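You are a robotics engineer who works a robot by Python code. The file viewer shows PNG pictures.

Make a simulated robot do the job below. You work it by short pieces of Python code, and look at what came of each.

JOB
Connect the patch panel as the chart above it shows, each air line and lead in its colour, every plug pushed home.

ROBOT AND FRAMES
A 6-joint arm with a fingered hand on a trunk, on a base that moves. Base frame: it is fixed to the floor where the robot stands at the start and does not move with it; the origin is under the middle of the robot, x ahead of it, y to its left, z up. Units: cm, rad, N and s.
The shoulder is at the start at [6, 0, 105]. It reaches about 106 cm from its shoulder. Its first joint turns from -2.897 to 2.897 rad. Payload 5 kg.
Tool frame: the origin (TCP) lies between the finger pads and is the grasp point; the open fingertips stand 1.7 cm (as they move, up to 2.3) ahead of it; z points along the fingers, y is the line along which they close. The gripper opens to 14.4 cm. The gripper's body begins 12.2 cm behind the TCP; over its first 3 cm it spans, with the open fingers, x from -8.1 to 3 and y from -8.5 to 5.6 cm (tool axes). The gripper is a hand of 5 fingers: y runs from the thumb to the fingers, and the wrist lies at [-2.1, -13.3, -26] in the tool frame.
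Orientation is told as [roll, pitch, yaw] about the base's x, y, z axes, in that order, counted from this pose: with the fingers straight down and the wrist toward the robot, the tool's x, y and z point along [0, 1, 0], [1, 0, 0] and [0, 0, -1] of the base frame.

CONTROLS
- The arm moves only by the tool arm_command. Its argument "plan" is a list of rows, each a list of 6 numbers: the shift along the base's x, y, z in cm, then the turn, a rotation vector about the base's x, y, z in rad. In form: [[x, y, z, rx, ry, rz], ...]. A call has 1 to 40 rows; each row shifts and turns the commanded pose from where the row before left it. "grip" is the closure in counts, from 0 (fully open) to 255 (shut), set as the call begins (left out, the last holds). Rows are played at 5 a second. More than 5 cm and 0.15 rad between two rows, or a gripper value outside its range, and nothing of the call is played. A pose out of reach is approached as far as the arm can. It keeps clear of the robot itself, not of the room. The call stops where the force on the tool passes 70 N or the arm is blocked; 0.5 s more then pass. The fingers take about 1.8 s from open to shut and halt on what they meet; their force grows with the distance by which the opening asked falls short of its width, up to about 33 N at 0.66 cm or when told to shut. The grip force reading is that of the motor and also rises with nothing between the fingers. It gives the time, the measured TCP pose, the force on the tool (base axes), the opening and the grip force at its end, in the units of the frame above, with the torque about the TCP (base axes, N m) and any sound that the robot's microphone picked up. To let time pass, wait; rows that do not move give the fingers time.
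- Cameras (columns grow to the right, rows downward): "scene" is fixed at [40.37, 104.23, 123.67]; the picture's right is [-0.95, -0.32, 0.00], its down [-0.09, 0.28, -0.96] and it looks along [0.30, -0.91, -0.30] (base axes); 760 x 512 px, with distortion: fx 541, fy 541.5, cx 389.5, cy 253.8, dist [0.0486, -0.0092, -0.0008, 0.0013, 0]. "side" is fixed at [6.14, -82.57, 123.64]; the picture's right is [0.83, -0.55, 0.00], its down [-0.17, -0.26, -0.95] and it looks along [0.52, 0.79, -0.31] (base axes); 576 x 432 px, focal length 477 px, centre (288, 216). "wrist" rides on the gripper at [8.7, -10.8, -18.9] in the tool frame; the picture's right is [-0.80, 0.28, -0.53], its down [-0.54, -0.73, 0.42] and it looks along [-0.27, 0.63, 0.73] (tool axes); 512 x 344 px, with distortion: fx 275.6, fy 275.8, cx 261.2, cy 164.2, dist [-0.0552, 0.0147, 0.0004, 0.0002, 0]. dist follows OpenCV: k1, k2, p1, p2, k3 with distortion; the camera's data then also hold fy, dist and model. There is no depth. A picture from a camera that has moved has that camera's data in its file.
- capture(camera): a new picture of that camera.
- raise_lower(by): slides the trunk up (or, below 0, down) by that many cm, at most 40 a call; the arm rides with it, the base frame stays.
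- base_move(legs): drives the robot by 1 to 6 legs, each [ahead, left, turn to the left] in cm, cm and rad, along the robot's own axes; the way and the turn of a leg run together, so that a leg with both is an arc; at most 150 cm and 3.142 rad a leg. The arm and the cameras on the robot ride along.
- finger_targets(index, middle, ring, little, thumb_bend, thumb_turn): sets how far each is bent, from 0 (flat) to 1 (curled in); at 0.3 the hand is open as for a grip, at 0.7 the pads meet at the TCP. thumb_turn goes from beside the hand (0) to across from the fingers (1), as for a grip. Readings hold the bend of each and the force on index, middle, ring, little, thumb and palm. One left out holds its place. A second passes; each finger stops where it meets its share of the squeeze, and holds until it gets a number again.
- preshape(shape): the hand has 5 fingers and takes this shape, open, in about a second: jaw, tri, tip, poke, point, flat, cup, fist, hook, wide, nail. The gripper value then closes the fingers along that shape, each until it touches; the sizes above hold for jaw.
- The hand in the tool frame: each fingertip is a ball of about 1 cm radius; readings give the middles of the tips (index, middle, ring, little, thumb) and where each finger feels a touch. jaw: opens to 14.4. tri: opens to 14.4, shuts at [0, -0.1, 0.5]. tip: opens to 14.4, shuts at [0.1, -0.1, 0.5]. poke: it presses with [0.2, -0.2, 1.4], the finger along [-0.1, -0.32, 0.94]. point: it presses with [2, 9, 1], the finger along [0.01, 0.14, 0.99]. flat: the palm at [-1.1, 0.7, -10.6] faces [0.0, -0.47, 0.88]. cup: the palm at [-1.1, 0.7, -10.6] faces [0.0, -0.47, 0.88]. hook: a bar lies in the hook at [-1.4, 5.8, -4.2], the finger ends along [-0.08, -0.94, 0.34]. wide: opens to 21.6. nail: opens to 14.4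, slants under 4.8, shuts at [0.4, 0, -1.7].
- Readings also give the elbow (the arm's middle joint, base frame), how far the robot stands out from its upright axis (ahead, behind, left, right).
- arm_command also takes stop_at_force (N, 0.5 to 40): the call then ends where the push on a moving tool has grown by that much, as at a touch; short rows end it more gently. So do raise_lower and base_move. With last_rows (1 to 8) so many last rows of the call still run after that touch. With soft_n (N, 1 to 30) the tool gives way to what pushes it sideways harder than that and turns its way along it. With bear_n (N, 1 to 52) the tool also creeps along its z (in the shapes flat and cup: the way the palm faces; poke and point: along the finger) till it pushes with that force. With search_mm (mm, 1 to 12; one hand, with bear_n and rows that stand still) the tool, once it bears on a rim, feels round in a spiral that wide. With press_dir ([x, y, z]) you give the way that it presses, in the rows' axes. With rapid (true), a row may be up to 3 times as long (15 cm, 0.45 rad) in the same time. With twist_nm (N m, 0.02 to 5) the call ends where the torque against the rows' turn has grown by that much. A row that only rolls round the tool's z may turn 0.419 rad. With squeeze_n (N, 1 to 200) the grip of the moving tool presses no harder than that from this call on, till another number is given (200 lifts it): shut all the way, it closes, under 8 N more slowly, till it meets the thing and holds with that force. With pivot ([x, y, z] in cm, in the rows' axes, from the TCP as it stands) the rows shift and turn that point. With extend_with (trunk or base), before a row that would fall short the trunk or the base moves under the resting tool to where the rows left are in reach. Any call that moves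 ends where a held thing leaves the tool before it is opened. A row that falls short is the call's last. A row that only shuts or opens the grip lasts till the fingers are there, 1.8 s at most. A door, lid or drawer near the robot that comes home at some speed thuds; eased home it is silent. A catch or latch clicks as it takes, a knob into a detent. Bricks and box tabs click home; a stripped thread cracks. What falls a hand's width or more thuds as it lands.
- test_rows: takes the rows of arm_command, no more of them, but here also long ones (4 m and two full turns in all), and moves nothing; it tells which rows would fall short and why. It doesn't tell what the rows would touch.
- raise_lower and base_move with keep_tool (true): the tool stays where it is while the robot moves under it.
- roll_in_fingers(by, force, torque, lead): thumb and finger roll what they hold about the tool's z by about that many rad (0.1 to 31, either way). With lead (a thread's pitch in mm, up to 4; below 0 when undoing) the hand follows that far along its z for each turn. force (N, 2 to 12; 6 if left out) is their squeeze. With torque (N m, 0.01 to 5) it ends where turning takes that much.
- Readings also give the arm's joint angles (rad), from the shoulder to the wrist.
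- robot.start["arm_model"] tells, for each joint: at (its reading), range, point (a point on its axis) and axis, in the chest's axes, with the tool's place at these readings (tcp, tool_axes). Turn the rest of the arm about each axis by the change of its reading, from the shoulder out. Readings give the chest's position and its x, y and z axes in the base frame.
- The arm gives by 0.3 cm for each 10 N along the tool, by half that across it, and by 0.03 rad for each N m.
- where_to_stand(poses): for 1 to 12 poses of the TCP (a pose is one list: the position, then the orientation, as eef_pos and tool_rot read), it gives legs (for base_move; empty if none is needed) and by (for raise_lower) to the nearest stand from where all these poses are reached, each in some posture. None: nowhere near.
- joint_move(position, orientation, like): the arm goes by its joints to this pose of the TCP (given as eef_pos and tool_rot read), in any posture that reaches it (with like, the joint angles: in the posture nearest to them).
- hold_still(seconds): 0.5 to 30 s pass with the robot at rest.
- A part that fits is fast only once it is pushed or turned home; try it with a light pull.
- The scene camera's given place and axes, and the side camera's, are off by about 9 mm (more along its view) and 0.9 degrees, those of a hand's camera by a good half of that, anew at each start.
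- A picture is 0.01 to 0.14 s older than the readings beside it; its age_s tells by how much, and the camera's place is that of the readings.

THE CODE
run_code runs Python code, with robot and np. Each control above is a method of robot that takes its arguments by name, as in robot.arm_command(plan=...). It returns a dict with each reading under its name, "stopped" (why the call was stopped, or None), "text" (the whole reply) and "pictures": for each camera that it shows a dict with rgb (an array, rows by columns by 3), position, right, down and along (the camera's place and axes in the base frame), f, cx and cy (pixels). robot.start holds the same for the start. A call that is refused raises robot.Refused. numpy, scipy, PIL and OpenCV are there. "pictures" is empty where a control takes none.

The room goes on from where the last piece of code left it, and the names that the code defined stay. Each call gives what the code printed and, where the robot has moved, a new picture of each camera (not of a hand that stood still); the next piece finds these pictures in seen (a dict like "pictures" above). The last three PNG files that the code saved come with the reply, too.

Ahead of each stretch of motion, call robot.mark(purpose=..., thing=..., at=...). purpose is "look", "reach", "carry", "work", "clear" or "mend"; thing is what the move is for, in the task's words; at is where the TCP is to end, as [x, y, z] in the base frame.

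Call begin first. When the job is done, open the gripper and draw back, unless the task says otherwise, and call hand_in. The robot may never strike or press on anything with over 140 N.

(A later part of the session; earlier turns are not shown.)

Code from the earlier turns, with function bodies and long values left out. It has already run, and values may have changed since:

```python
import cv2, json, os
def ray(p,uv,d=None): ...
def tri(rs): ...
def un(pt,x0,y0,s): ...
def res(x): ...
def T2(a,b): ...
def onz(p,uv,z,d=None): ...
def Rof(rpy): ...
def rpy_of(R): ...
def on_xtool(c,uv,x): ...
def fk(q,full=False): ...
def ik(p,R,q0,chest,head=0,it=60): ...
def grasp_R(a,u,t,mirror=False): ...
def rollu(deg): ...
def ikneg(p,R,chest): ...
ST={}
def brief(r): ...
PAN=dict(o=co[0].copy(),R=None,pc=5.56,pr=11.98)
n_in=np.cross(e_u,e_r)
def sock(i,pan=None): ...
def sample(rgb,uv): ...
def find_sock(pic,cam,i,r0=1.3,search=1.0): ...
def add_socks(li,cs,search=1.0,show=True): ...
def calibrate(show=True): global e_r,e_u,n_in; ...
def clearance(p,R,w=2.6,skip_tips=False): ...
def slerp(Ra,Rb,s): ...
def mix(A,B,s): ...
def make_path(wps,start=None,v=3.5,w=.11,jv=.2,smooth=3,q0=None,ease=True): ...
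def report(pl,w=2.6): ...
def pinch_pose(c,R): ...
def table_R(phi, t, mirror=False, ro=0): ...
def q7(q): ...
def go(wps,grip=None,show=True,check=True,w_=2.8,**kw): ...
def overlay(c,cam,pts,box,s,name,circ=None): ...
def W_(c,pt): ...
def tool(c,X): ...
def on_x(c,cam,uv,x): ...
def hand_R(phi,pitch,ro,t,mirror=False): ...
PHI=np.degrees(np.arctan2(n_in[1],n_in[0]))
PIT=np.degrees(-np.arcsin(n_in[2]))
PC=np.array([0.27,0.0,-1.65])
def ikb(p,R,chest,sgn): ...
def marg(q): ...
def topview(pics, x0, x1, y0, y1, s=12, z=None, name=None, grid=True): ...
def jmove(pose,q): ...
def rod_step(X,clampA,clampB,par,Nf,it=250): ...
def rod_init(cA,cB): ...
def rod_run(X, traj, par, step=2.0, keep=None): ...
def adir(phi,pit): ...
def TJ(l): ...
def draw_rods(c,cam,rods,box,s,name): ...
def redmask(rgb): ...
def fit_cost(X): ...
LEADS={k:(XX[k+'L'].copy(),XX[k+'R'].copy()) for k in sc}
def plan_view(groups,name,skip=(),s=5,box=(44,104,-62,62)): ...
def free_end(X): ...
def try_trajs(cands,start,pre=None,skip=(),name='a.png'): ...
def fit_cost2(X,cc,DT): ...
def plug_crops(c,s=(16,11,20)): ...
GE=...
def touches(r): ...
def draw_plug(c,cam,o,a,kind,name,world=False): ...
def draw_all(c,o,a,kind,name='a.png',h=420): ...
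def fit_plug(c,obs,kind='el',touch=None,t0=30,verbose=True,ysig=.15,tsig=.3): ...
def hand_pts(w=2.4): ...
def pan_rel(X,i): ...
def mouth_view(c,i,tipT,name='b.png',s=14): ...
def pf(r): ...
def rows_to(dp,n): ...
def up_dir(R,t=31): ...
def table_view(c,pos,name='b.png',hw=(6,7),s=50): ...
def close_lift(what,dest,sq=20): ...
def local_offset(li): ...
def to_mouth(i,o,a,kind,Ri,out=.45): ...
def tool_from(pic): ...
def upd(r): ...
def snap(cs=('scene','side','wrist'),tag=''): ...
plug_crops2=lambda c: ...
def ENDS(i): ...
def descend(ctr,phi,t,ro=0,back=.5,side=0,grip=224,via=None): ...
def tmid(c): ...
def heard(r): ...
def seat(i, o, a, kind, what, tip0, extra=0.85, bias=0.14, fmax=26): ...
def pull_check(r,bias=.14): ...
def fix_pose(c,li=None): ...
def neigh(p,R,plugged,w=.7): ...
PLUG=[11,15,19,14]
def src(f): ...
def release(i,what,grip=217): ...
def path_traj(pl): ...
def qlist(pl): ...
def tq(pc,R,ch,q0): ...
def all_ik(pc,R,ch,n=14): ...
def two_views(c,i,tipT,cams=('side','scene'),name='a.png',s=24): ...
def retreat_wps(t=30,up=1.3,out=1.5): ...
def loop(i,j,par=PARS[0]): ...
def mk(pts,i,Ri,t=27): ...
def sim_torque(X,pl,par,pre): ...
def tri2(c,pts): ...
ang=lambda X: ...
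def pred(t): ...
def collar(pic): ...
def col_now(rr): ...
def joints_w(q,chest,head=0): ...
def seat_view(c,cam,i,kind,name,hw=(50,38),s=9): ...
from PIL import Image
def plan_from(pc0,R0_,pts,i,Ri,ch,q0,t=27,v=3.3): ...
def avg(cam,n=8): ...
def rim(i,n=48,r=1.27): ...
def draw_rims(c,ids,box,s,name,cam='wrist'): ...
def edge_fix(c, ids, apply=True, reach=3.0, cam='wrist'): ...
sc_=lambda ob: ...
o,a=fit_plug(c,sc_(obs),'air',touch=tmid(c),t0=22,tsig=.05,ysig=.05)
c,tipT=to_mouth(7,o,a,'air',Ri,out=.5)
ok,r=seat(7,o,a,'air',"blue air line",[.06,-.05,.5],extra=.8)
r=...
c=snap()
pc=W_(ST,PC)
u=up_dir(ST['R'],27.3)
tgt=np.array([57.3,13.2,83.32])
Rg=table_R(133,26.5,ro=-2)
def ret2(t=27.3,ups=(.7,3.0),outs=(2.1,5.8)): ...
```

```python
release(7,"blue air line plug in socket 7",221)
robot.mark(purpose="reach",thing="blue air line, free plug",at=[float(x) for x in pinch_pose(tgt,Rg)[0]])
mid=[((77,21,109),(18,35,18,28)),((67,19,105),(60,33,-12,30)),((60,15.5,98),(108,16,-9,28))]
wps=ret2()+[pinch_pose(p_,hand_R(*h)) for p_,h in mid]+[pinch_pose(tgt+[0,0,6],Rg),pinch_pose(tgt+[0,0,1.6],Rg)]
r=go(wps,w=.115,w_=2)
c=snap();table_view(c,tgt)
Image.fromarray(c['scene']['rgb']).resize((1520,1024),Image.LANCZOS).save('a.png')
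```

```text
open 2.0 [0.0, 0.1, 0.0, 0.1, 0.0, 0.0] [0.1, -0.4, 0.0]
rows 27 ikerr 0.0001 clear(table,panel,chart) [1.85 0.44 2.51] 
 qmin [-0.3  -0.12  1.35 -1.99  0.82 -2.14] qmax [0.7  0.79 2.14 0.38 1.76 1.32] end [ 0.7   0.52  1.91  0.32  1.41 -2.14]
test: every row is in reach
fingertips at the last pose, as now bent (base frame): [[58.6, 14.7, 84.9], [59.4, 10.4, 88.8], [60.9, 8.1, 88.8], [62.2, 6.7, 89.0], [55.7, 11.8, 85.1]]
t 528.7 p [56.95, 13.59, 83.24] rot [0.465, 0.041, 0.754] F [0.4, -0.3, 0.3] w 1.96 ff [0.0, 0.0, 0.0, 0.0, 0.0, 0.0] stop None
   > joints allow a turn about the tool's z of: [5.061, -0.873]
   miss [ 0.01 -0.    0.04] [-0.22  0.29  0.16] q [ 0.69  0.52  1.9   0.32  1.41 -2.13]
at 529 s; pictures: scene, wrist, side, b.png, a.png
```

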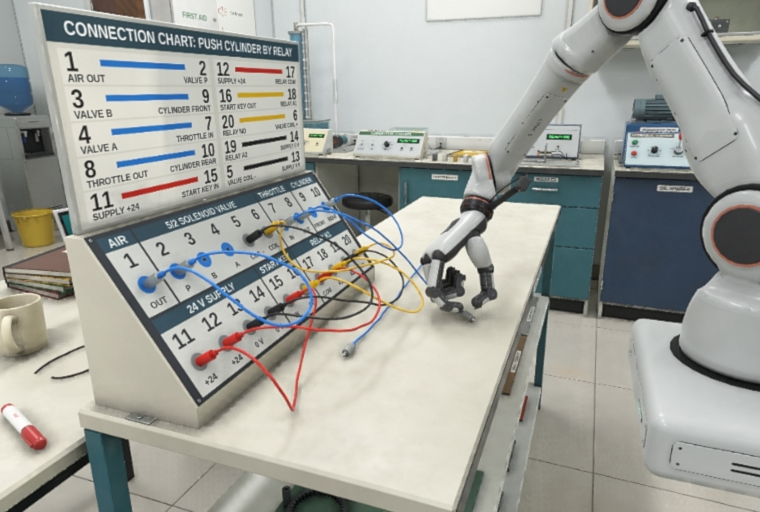

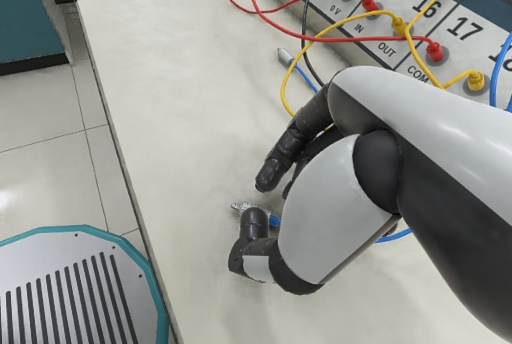

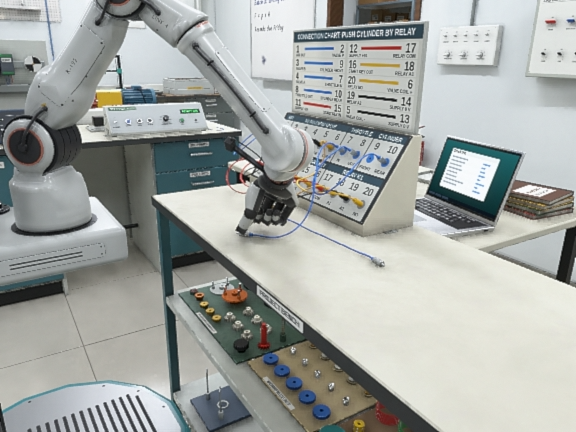

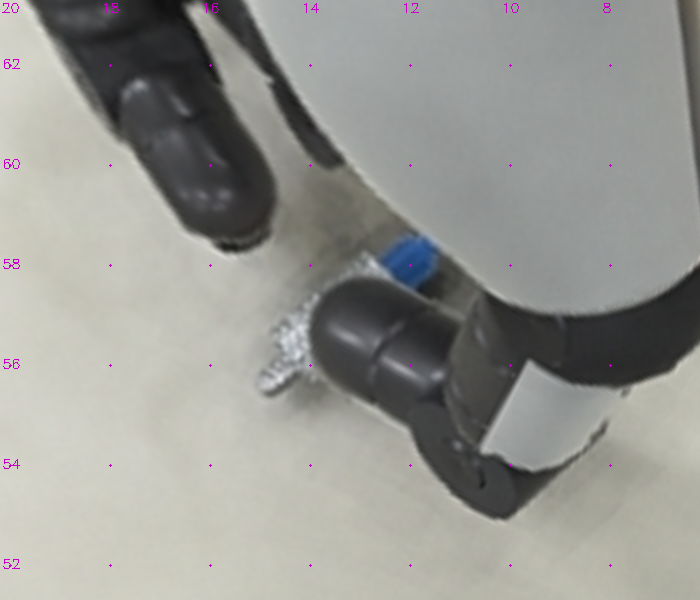

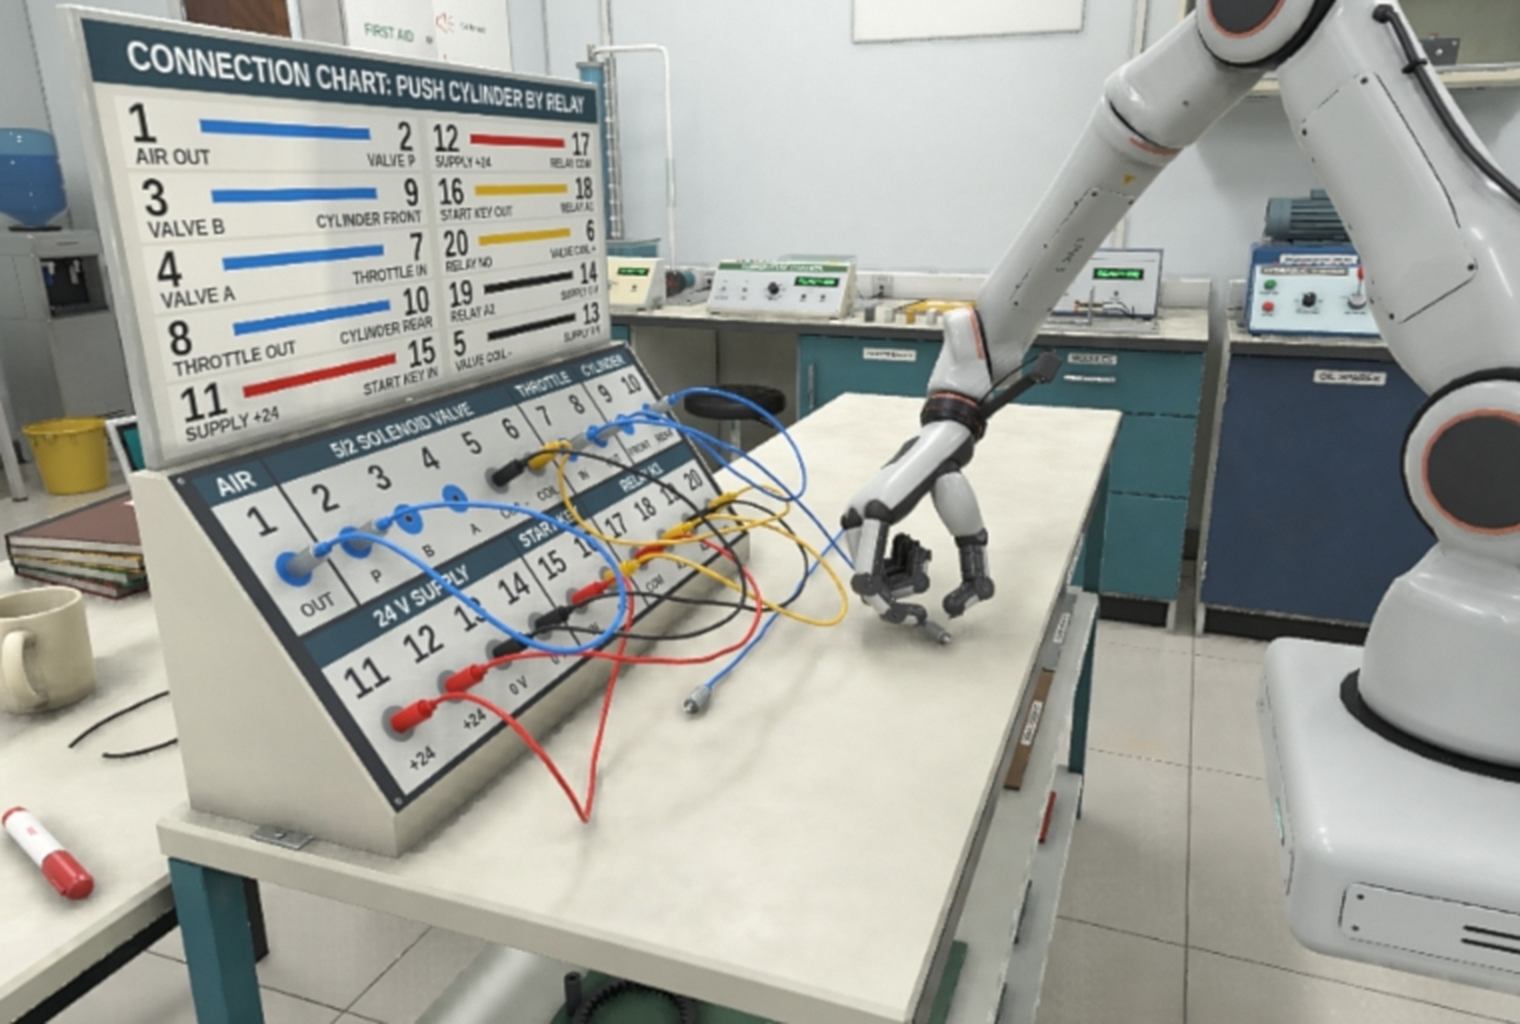

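```python
r=descend([56.98,13.25],130.5,26.5,ro=-2,back=.62,grip=None)
if W_(ST,PC)[2]<83.38 and not r['stopped']:
    print(close_lift("blue air line to socket 4",sock(4)))
c=snap();plug_crops(c)
Ri=hand_R(PHI,PIT,41,27.5)
wps=mk([((57.3,13.5,90),(125,4,-4)),((60,17,99),(100,18,-10)),((67,25,106),(55,32,-10)),((75,32,109),(18,34,16)),((82.5,35.3,108),(0,33,39))],4,Ri,t=28)
pl=make_path(wps,v=3.3);report(pl,1)
```

```text
down [-0.07 -0.01  0.11] [-1.1, 0.2, -0.1] [0.0, 0.0, 0.0, 0.0, 0.0, 0.0] None
bear [57.46 12.75 83.11] [-0.4, -0.3, 1.8] [1.8, 0.0, 0.0, 0.0, 0.2, 0.0] [[-0.32, 1.98, -0.74], None, None, None, None]
shut 0.87 [5.7, 0.1, 0.0, 0.1, 4.8, 0.0] [[0.2, 0.78, -1.25], None, None, None, [0.26, -0.72, -1.49]] [57.48 12.77 83.07]
lift 0.58 [6.5, 0.2, 0.1, 0.1, 6.9, 0.0] [[0.22, 0.68, -1.31], None, None, None, [0.29, -0.69, -1.21]] None
True
{'scene': (442, 283, 16), 'wrist': (204, 164, 11), 'side': (223, 210, 20)}
rows 27 ikerr 0.0000 clear(table,panel,chart) [1.96 3.8  4.13] 
 qmin [-0.49 -0.17  0.99 -1.88  0.79 -2.12] qmax [0.71 0.92 2.19 0.42 2.09 1.19] end [-0.47  0.92  0.99 -1.88  2.09  1.02]
at 534 s; pictures: scene, wrist, side, a.png, b.png, c.png
```

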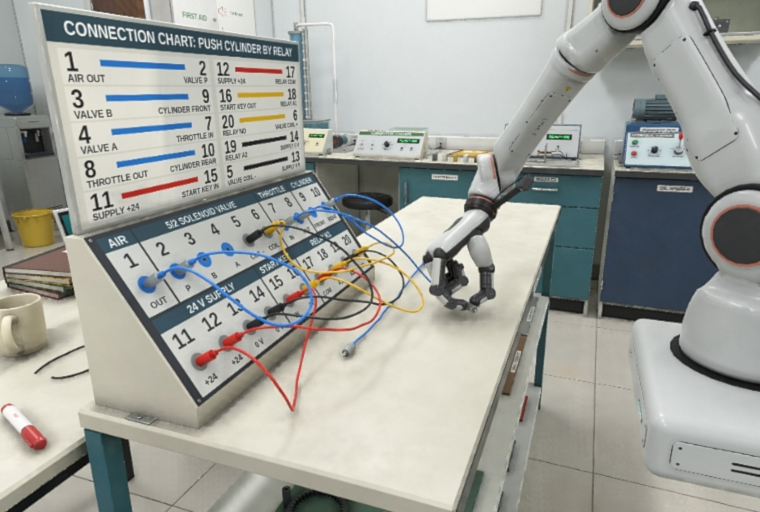

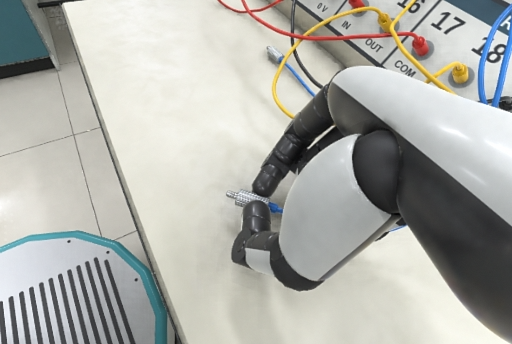

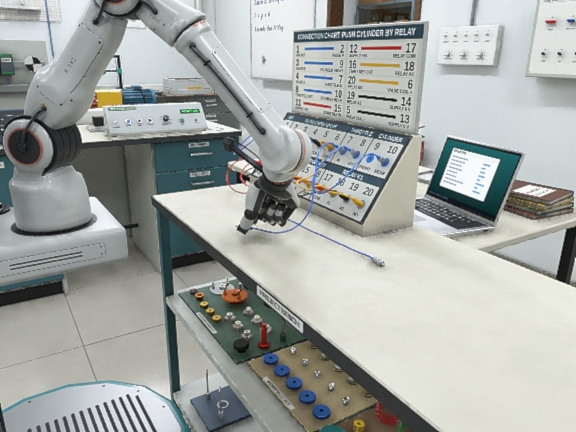

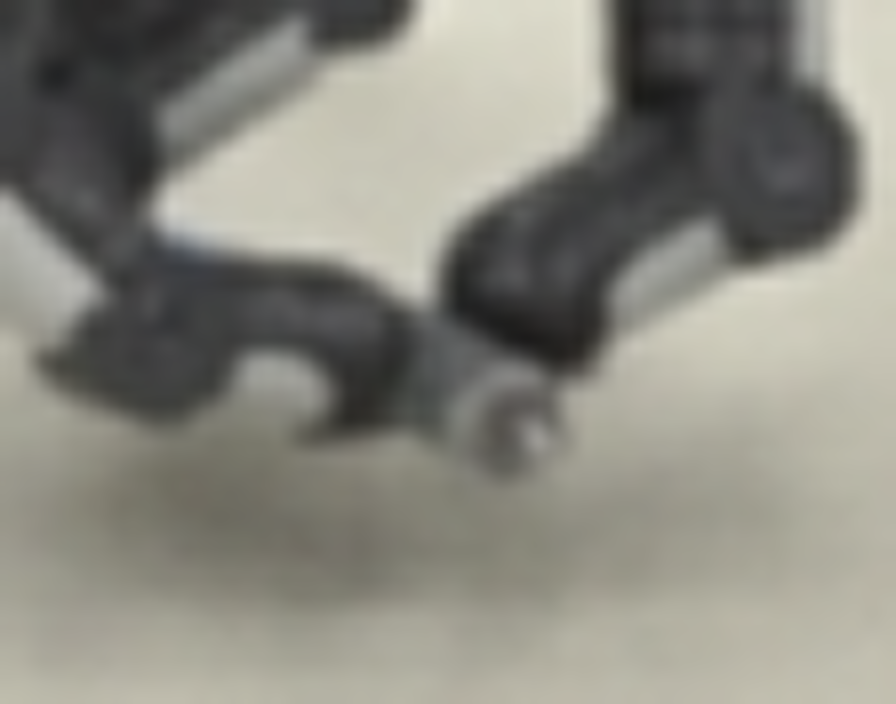

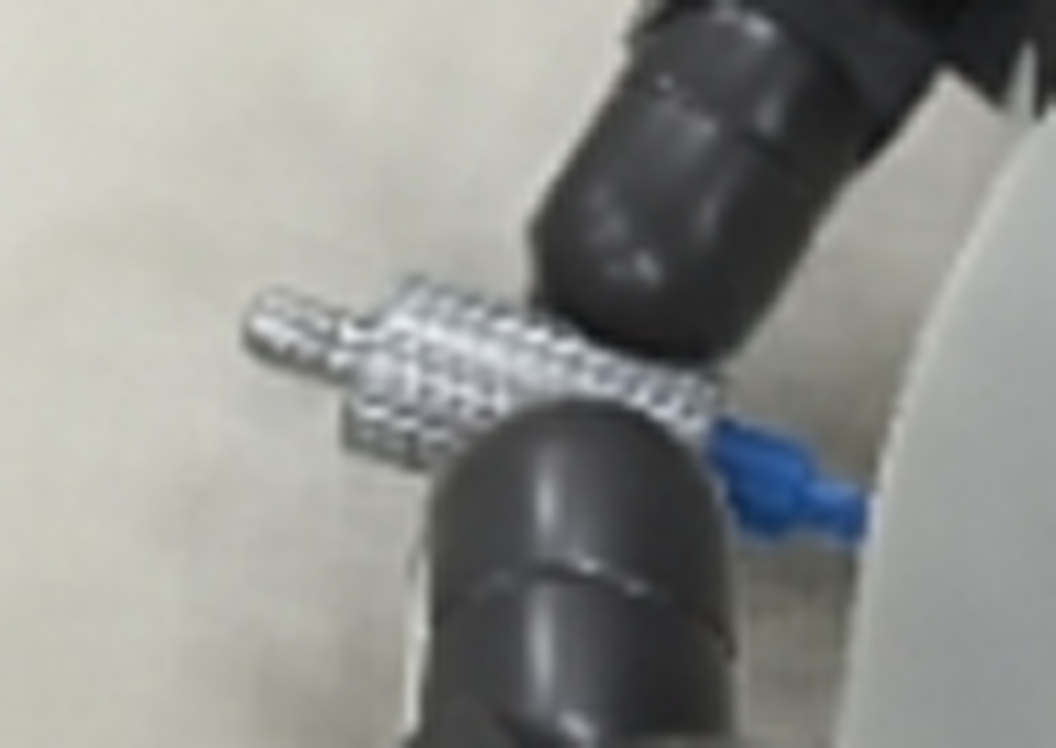

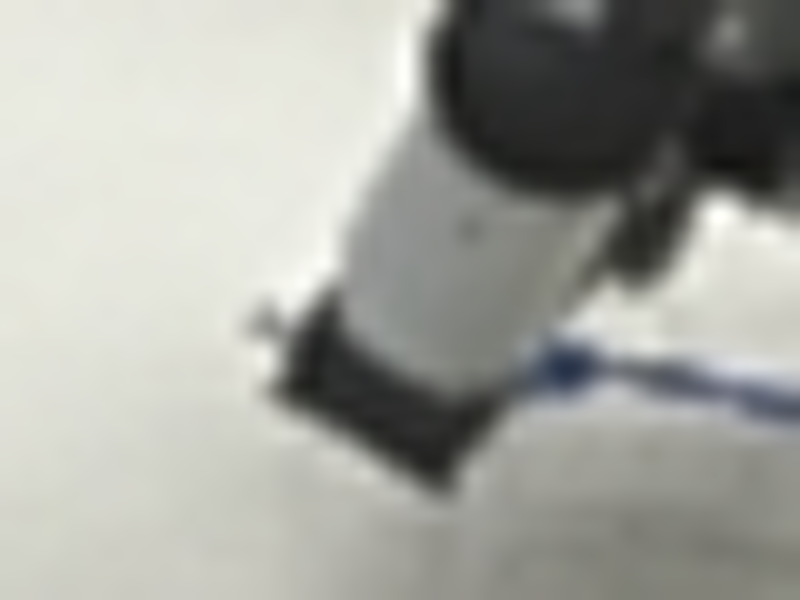

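```python
r=go(wps,v=3.3,w_=1)
c=snap();c['wrist']['rgb']=avg('wrist',4).round().astype(np.uint8)
edge_fix(c,[2,3,4,5,6,7,12,13,14,15,16]);plug_crops(c);print(c['touch'])
```

```text
rows 27 ikerr 0.0000 clear(table,panel,chart) [1.96 3.8  4.13] 
 qmin [-0.49 -0.17  0.99 -1.88  0.79 -2.12] qmax [0.71 0.92 2.19 0.42 2.09 1.19] end [-0.47  0.92  0.99 -1.88  2.09  1.02]
test: every row is in reach
fingertips at the last pose, as now bent (base frame): [[88.1, 35.0, 102.2], [86.1, 39.8, 107.2], [83.9, 39.9, 108.3], [82.2, 39.9, 109.2], [87.0, 37.3, 100.9]]
t 540.6 p [87.13, 34.93, 100.48] rot [-0.274, -0.572, -1.132] F [-0.4, 0.1, -0.4] w 0.57 ff [7.7, 0.1, 0.1, 0.0, 8.0, 0.1] stop None
   > touch: [[0.32, 0.58, -1.33], -, -, -, [0.23, -0.69, -1.24]]
   > joints allow a turn about the tool's z of: [0.349, -2.793]
   miss [0.08 0.03 0.14] [-0.56  0.05 -0.1 ] q [-0.47  0.92  0.99 -1.89  2.09  1.01]
edge fix [-0.02 -0.09  0.02] [ 0.06  0.09 -0.  ] n 271 rms 0.04
{'scene': (218, 214, 16), 'wrist': (204, 164, 11), 'side': (279, 119, 20)}
[[0.32, 0.58, -1.33], None, None, None, [0.23, -0.69, -1.24]]
at 541 s; pictures: scene, wrist, side, a.png, b.png, c.png
```

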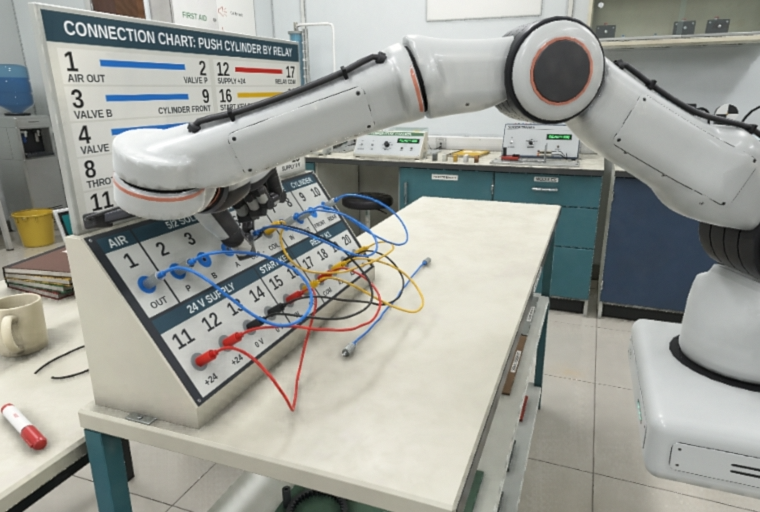

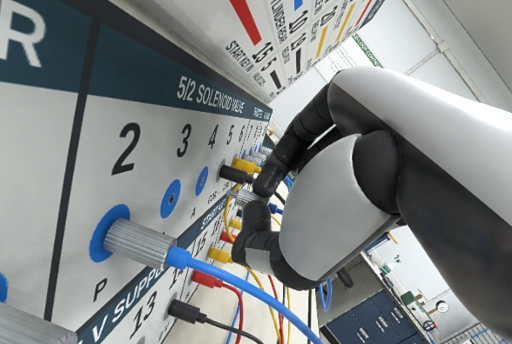

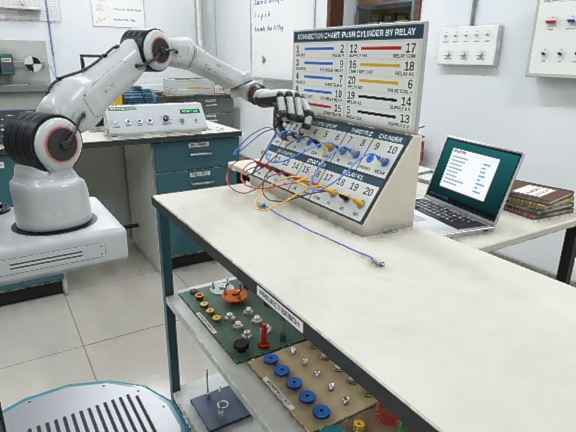

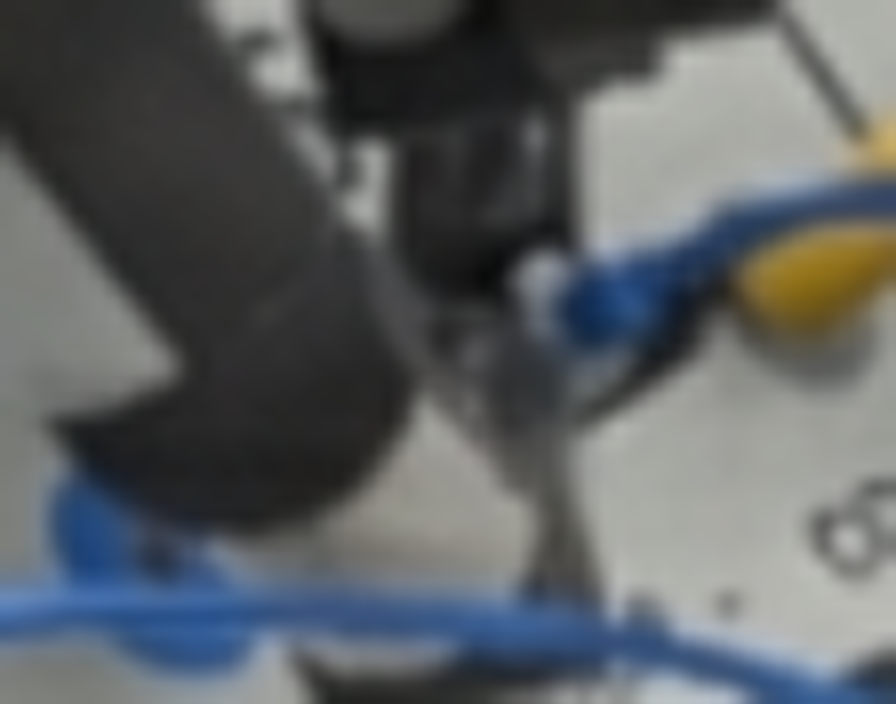

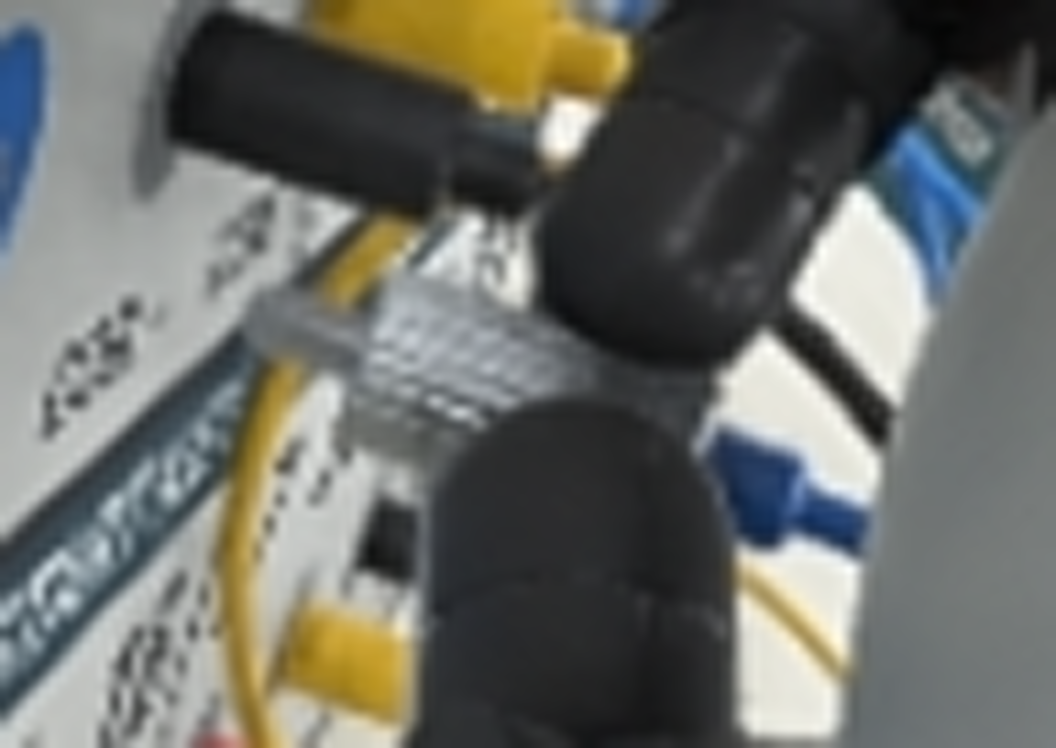

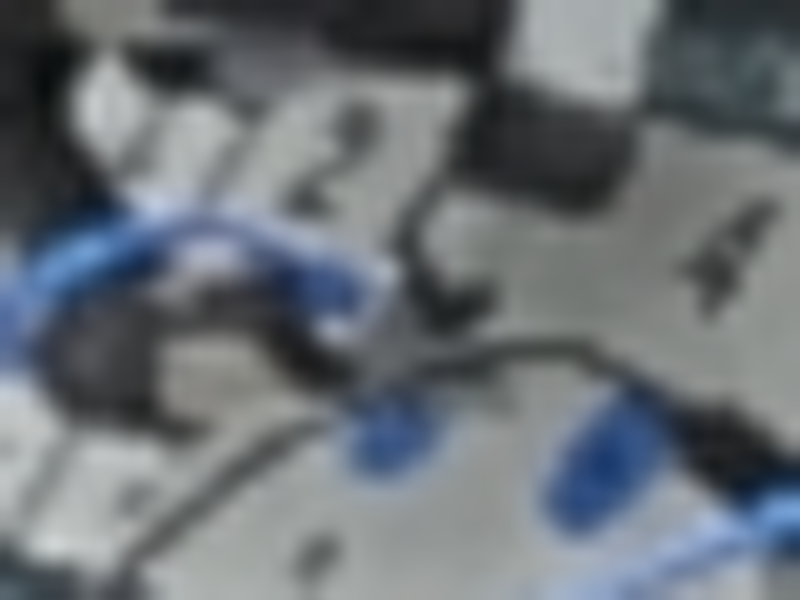

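```python
print(PLUG,ST['r']['width'],c['crops'])
obs=[('wrist','tip',(250,315),6),('wrist','front',(368,360),7),('wrist','rear',(706,468),7),('wrist','rel',(792,505),6),('wrist','r',(430,280),7),('wrist','r',(365,450),7),('wrist','r',(715,380),10),('scene','rear',(560,300),20),('scene','rel',(625,300),24)]
o,a=fit_plug(c,sc_(obs),'air',touch=tmid(c),t0=22,tsig=.05,ysig=.05);draw_all(c,o,a,'air')
print(pan_rel(W_(c,o+a*2.22),4))
ph_=sock(4)-GE['air']['front']*n_in-Ri@o
print(clearance(ph_,Ri,.6,True),neigh(ph_,Ri,PLUG,.6))
```

```text
[11, 15, 19, 14, 16, 18, 17, 6, 20, 8, 10, 12, 13, 5, 2, 1, 7] 0.57 {'scene': (218, 214, 16), 'wrist': (204, 164, 11), 'side': (279, 119, 20)}
centre [ 0.76 -0.07 -0.79] t 23.6 yaw -0.9 tip [ 2.79 -0.1   0.1 ] sd [0.04 0.06 0.09 2.3  1.49] cost 5.1
[ 0.14 -0.3   2.18]
(array([15.18,  0.73,  1.36]), (np.int64(12), np.int64(56), np.int64(56))) [(2, (1.31, 18))]
at 541 s; pictures: a.png
```

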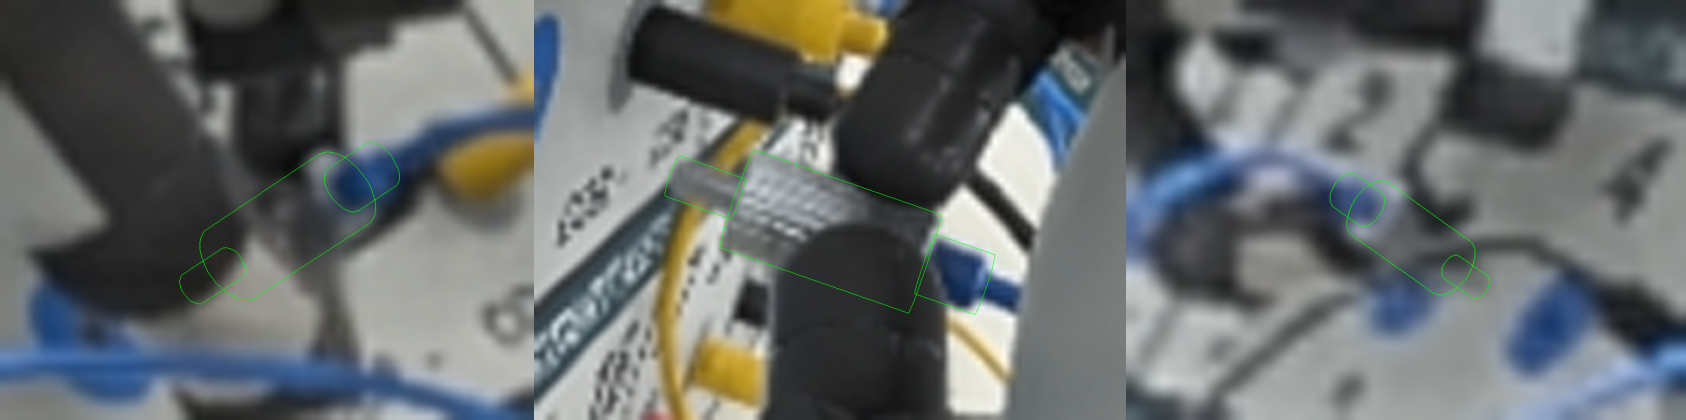

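```python
robot.mark(purpose="carry",thing="blue air line to socket 4",at=[float(x) for x in sock(4)-.5*n_in-Ri@(o+a*2.22)])
c,tipT=to_mouth(4,o,a,'air',Ri,out=.5)
c['wrist']['rgb']=avg('wrist',4).round().astype(np.uint8)
edge_fix(c,[2,3,4,5,6,13,14,15,16]);tip0=pan_rel(W_(c,tipT),4);print(tip0,ST['r']['finger forces'])
mouth_view(c,4,tipT,s=12)
```

```text
home clearance (array([15.15,  0.73,  1.36]), (np.int64(12), np.int64(56), np.int64(56))) misalign 3.8
tip [-0.05 -0.17  0.43] None [0.5, 1.0, -0.1]
(200, 166, 12)
edge fix [0.05 0.09 0.11] [ 0.02  0.07 -0.01] n 193 rms 0.04
[-0.   -0.08  0.55] [7.6, 0.0, 0.0, 0.0, 7.9, 0.0]
(200, 166, 12)
at 542 s; pictures: scene, wrist, side, b.png
```

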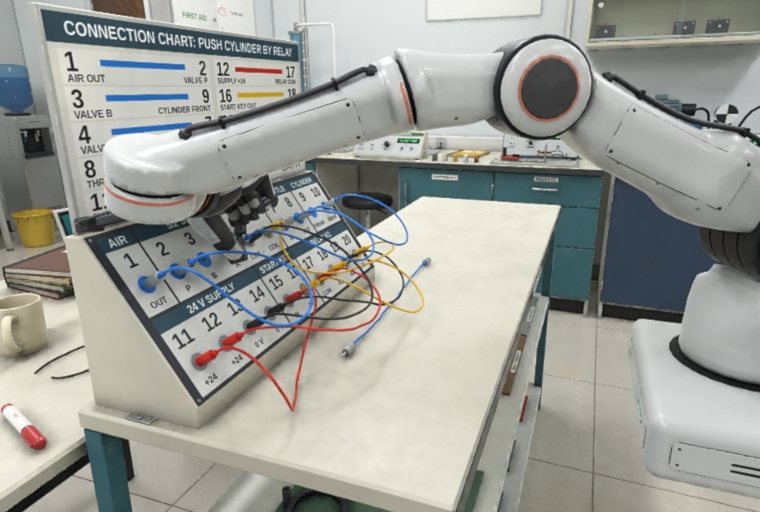

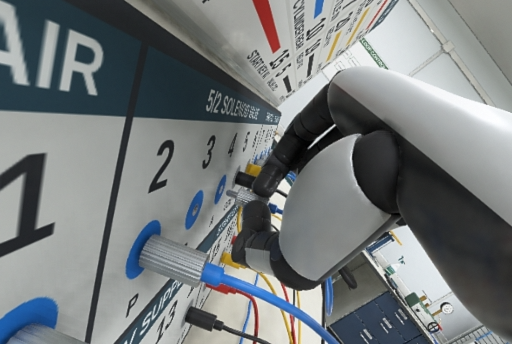

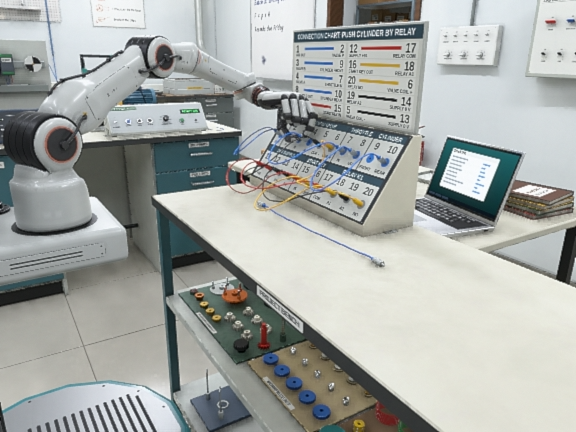

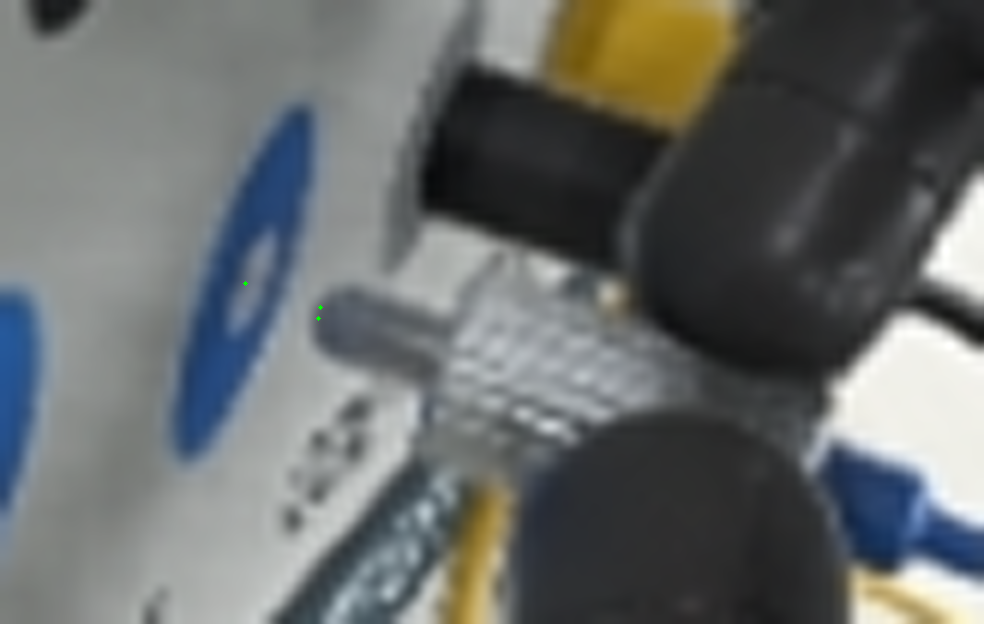

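```python
ok,r=seat(4,o,a,'air',"blue air line",[0,-.06,.55],extra=.8)
if ok:r=pull_check(r)
c=snap();mouth_view(c,4,tipT,s=12)
```

```text
entered: tip [-0.01 -0.   -0.37] F [2.72 0.04 5.69] None
t 545.9 p [90.17, 35.28, 98.65] rot [-0.262, -0.568, -1.135] F [-16.1, -2.4, 10.0] w 0.42 ff [33.5, 0.1, 0.1, 0.0, 30.8, 0.0] stop None
   > mean force: [-16.12, -2.81, 10.17]
   > touch: [[0.38, 0.73, -0.89], -, -, -, [0.18, -0.61, -0.96]]
   > joints allow a turn about the tool's z of: [0.175, -2.618]
   > heard: snap
centre [-0.15 -0.07  0.91] F [ 3.21 -0.88 18.98]
pull [-0.02  2.09 -3.56] []
(200, 166, 12)
at 547 s; pictures: scene, wrist, side, b.png
```

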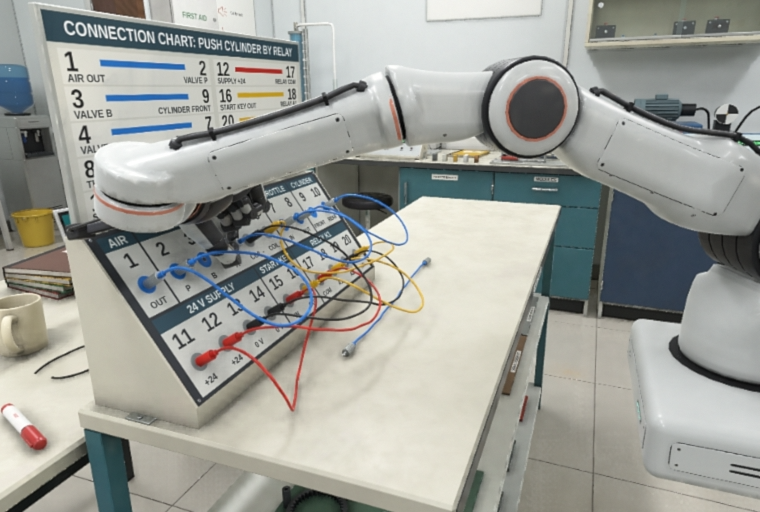

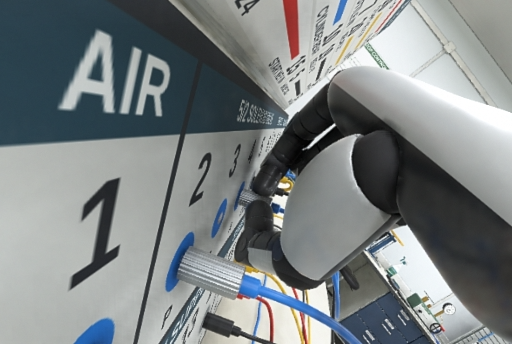

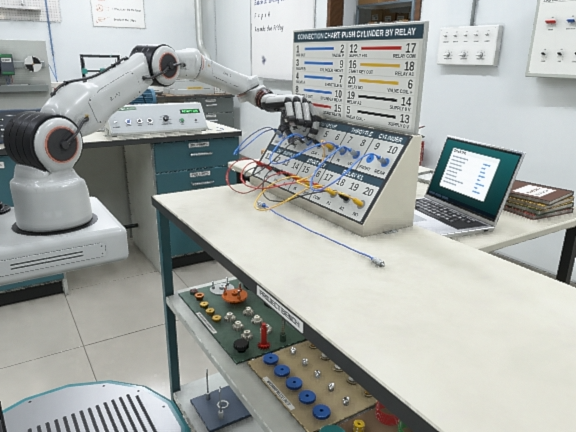

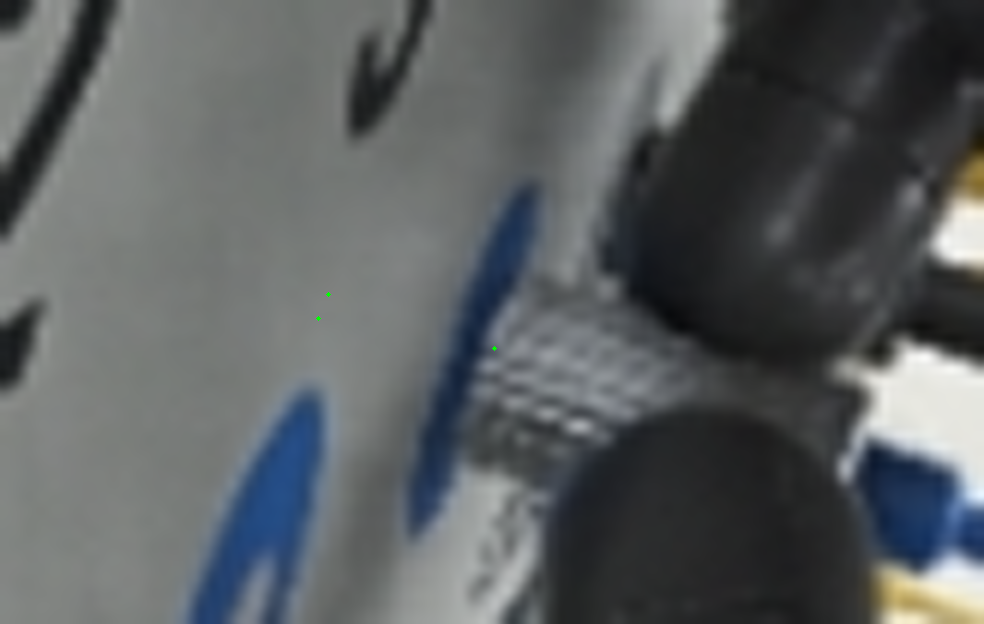

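```python
PLUG.append(4)
CH=list(ST['chest']);R9=hand_R(PHI,PIT,53,27.5)
cL,cR=np.array([72.75,32.52,82.67]),np.array([72.9,-16.09,82.67])
XR1=rod_init(cR,cL);s0=[(cR,-90,0),(cR+[0,0,2.1],-90,0)]
cand=[
 [((66,-24,87),(-85,2,0)),((56,-40,89),(-70,5,4)),((55,-51,96),(-55,12,10)),((62,-36,108),(-45,22,20)),((72,-12,111),(-25,30,38)),((81,6,109),(-5,33,51))],
 [((64,-22,87),(-85,2,0)),((53,-36,89),(-70,5,4)),((53,-48,97),(-55,12,10)),((61,-34,109),(-45,22,20)),((72,-12,111),(-25,30,38)),((81,6,109),(-5,33,51))],
 [((66,-24,87),(-85,2,0)),((57,-42,89),(-70,5,4)),((55,-56,97),(-50,12,10)),((62,-40,110),(-40,22,20)),((72,-14,112),(-25,30,38)),((81,6,109),(-5,33,51))],
 [((62,-20,87),(-80,2,0)),((52,-32,90),(-65,5,4)),((51,-45,100),(-50,15,10)),((60,-33,112),(-40,25,20)),((72,-12,112),(-25,30,38)),((81,6,109),(-5,33,51))],
]
pls=[plan_from(cR+[0,.5,2.7],table_R(-90,26.5),cd,9,R9,CH,[.41,1.2,.74,-1.32,2.1,2.25]) for cd in cand]
for pl in pls:report(pl,1)
try_trajs([s0+path_traj(pl)+ENDS(9)[1:] for pl in pls],XR1,skip=list(LEADS))
```

```text
rows 35 ikerr 0.0001 clear(table,panel,chart) [2.37 3.49 5.54] 
 qmin [-0.08  0.43  0.55 -2.02  1.51  1.25] qmax [ 0.9   1.2   1.67 -1.28  2.15  2.22] end [-0.08  0.64  1.58 -2.02  1.52  1.46]
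rows 35 ikerr 0.0001 clear(table,panel,chart) [2.37 3.49 5.54] 
 qmin [-0.08  0.43  0.69 -2.02  1.41  1.28] qmax [ 0.9   1.2   1.67 -1.25  2.15  2.3 ] end [-0.08  0.64  1.58 -2.02  1.52  1.46]
rows 53 ikerr 0.0456 clear(table,panel,chart) [2.37 3.49 5.54] 
 qmin [-0.08  0.42  0.07 -2.02  1.52  0.98] qmax [ 0.94  1.41  1.67 -1.27  2.15  2.22] end [-0.08  0.64  1.58 -2.02  1.52  1.46]
rows 35 ikerr 0.0001 clear(table,panel,chart) [2.37 3.49 5.54] 
 qmin [-0.08  0.42  0.69 -2.02  1.3   1.19] qmax [ 0.9   1.2   1.67 -1.22  2.15  2.37] end [-0.08  0.64  1.58 -2.02  1.52  1.46]
[ 64.69  -4.79  82.7  -95.89] [ 64.81  -4.74  82.78 -92.85] [ 64.82  -4.14  82.68 -90.11] 
[ 62.71  -4.97  82.71 169.53] [ 63.37  -1.89  82.78 -97.01] [  61.83   -5.61   82.68 -143.15] 
[  63.23  -10.07   82.7  -100.94] [ 63.53  -9.98  82.77 -96.98] [ 63.57 -10.46  82.68 -99.61] 
[  60.46   -5.44   82.7  -131.33] [ 61.68  -3.91  82.76 154.7 ] [  59.8    -5.36   82.68 -142.9 ]
at 547 s; pictures: a.png
```

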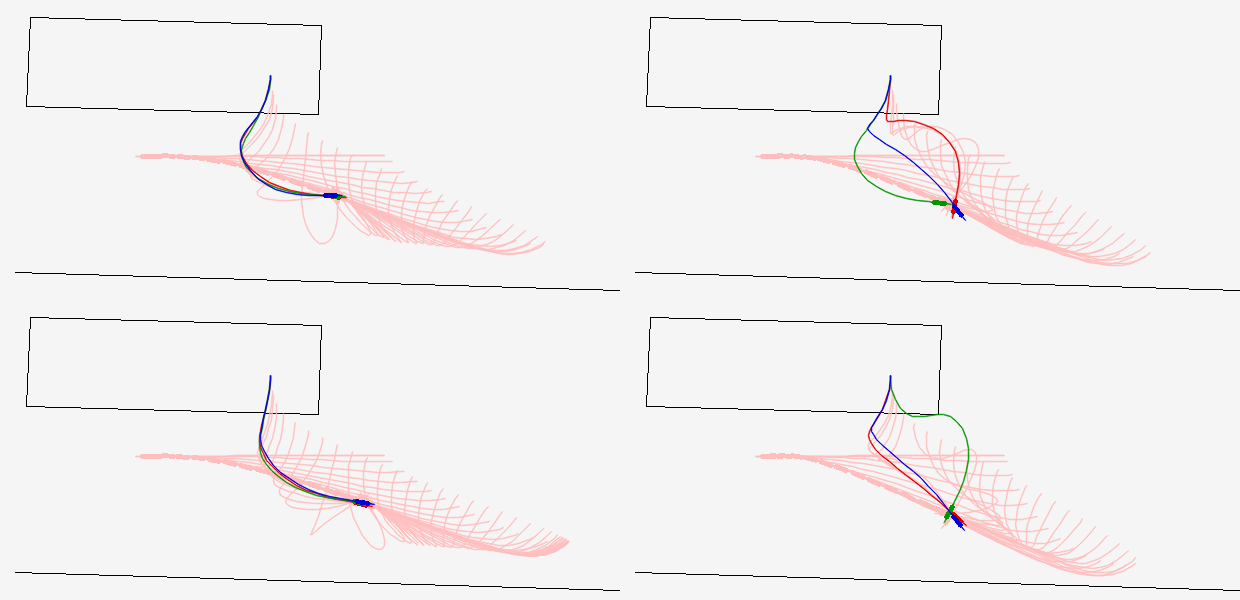

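```python
cand=[
 [((62,-20,87),(-85,2,0)),((50,-29,92),(-80,5,4)),((46,-32,106),(-65,15,10)),((58,-20,113),(-45,22,20)),((73,-4,111),(-25,30,38)),((81,6.5,109),(-5,33,51))],
 [((62,-22,87),(-85,2,0)),((52,-34,90),(-80,5,4)),((49,-39,100),(-65,12,10)),((62,-28,108),(-45,22,20)),((74,-8,109),(-25,30,38)),((81,6.5,109),(-5,33,51))],
 [((62,-22,87),(-85,2,0)),((52,-34,90),(-80,5,4)),((49,-39,100),(-65,12,10)),((66,-32,106),(-45,18,20)),((78,-10,108),(-25,28,38)),((82,6,108.5),(-5,33,51))],
 [((60,-19,87),(-85,2,0)),((46,-26,92),(-80,5,4)),((41,-30,104),(-65,15,10)),((56,-22,112),(-45,22,20)),((73,-5,111),(-25,30,38)),((81,6.5,109),(-5,33,51))],
]
pls=[plan_from(cR+[0,.5,2.7],table_R(-90,26.5),cd,9,R9,CH,[.41,1.2,.74,-1.32,2.1,2.25]) for cd in cand]
for pl in pls:report(pl,1)
try_trajs([s0+path_traj(pl)+ENDS(9)[1:] for pl in pls],XR1,skip=list(LEADS))
```

```text
rows 32 ikerr 0.0001 clear(table,panel,chart) [2.37 3.49 5.54] 
 qmin [-0.08  0.37  0.69 -2.02  1.52  1.28] qmax [ 0.82  1.2   1.66 -1.22  2.15  2.36] end [-0.08  0.64  1.58 -2.02  1.52  1.46]
rows 32 ikerr 0.0001 clear(table,panel,chart) [2.37 3.49 5.54] 
 qmin [-0.08  0.45  0.69 -2.02  1.52  1.32] qmax [ 0.85  1.2   1.66 -1.24  2.15  2.33] end [-0.08  0.64  1.58 -2.02  1.52  1.46]
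rows 33 ikerr 0.0001 clear(table,panel,chart) [2.37 3.49 5.3 ] 
 qmin [-0.08  0.5   0.69 -2.02  1.52  1.33] qmax [ 0.85  1.2   1.63 -1.24  2.15  2.33] end [-0.08  0.64  1.58 -2.02  1.52  1.46]
rows 33 ikerr 0.0001 clear(table,panel,chart) [2.37 3.49 5.54] 
 qmin [-0.08  0.34  0.69 -2.02  1.5   1.29] qmax [ 0.86  1.2   1.66 -1.21  2.15  2.41] end [-0.08  0.64  1.58 -2.02  1.52  1.46]
[ 61.89   4.42  82.7  122.91] [ 63.16   3.8   82.78 120.51] [ 61.69   4.56  82.68 124.19] 
[ 63.03   2.1   82.7  128.74] [ 64.47   1.87  82.78 123.  ] [ 62.83   2.07  82.68 127.11] 
[ 62.63   1.85  82.7  129.31] [ 63.16   1.97  82.78 126.01] [ 62.66   1.9   82.68 125.  ] 
[ 59.66   5.12  82.7  132.  ] [ 61.13   4.68  82.78 124.67] [ 59.58   5.44  82.68 127.17]
at 547 s; pictures: a.png
```

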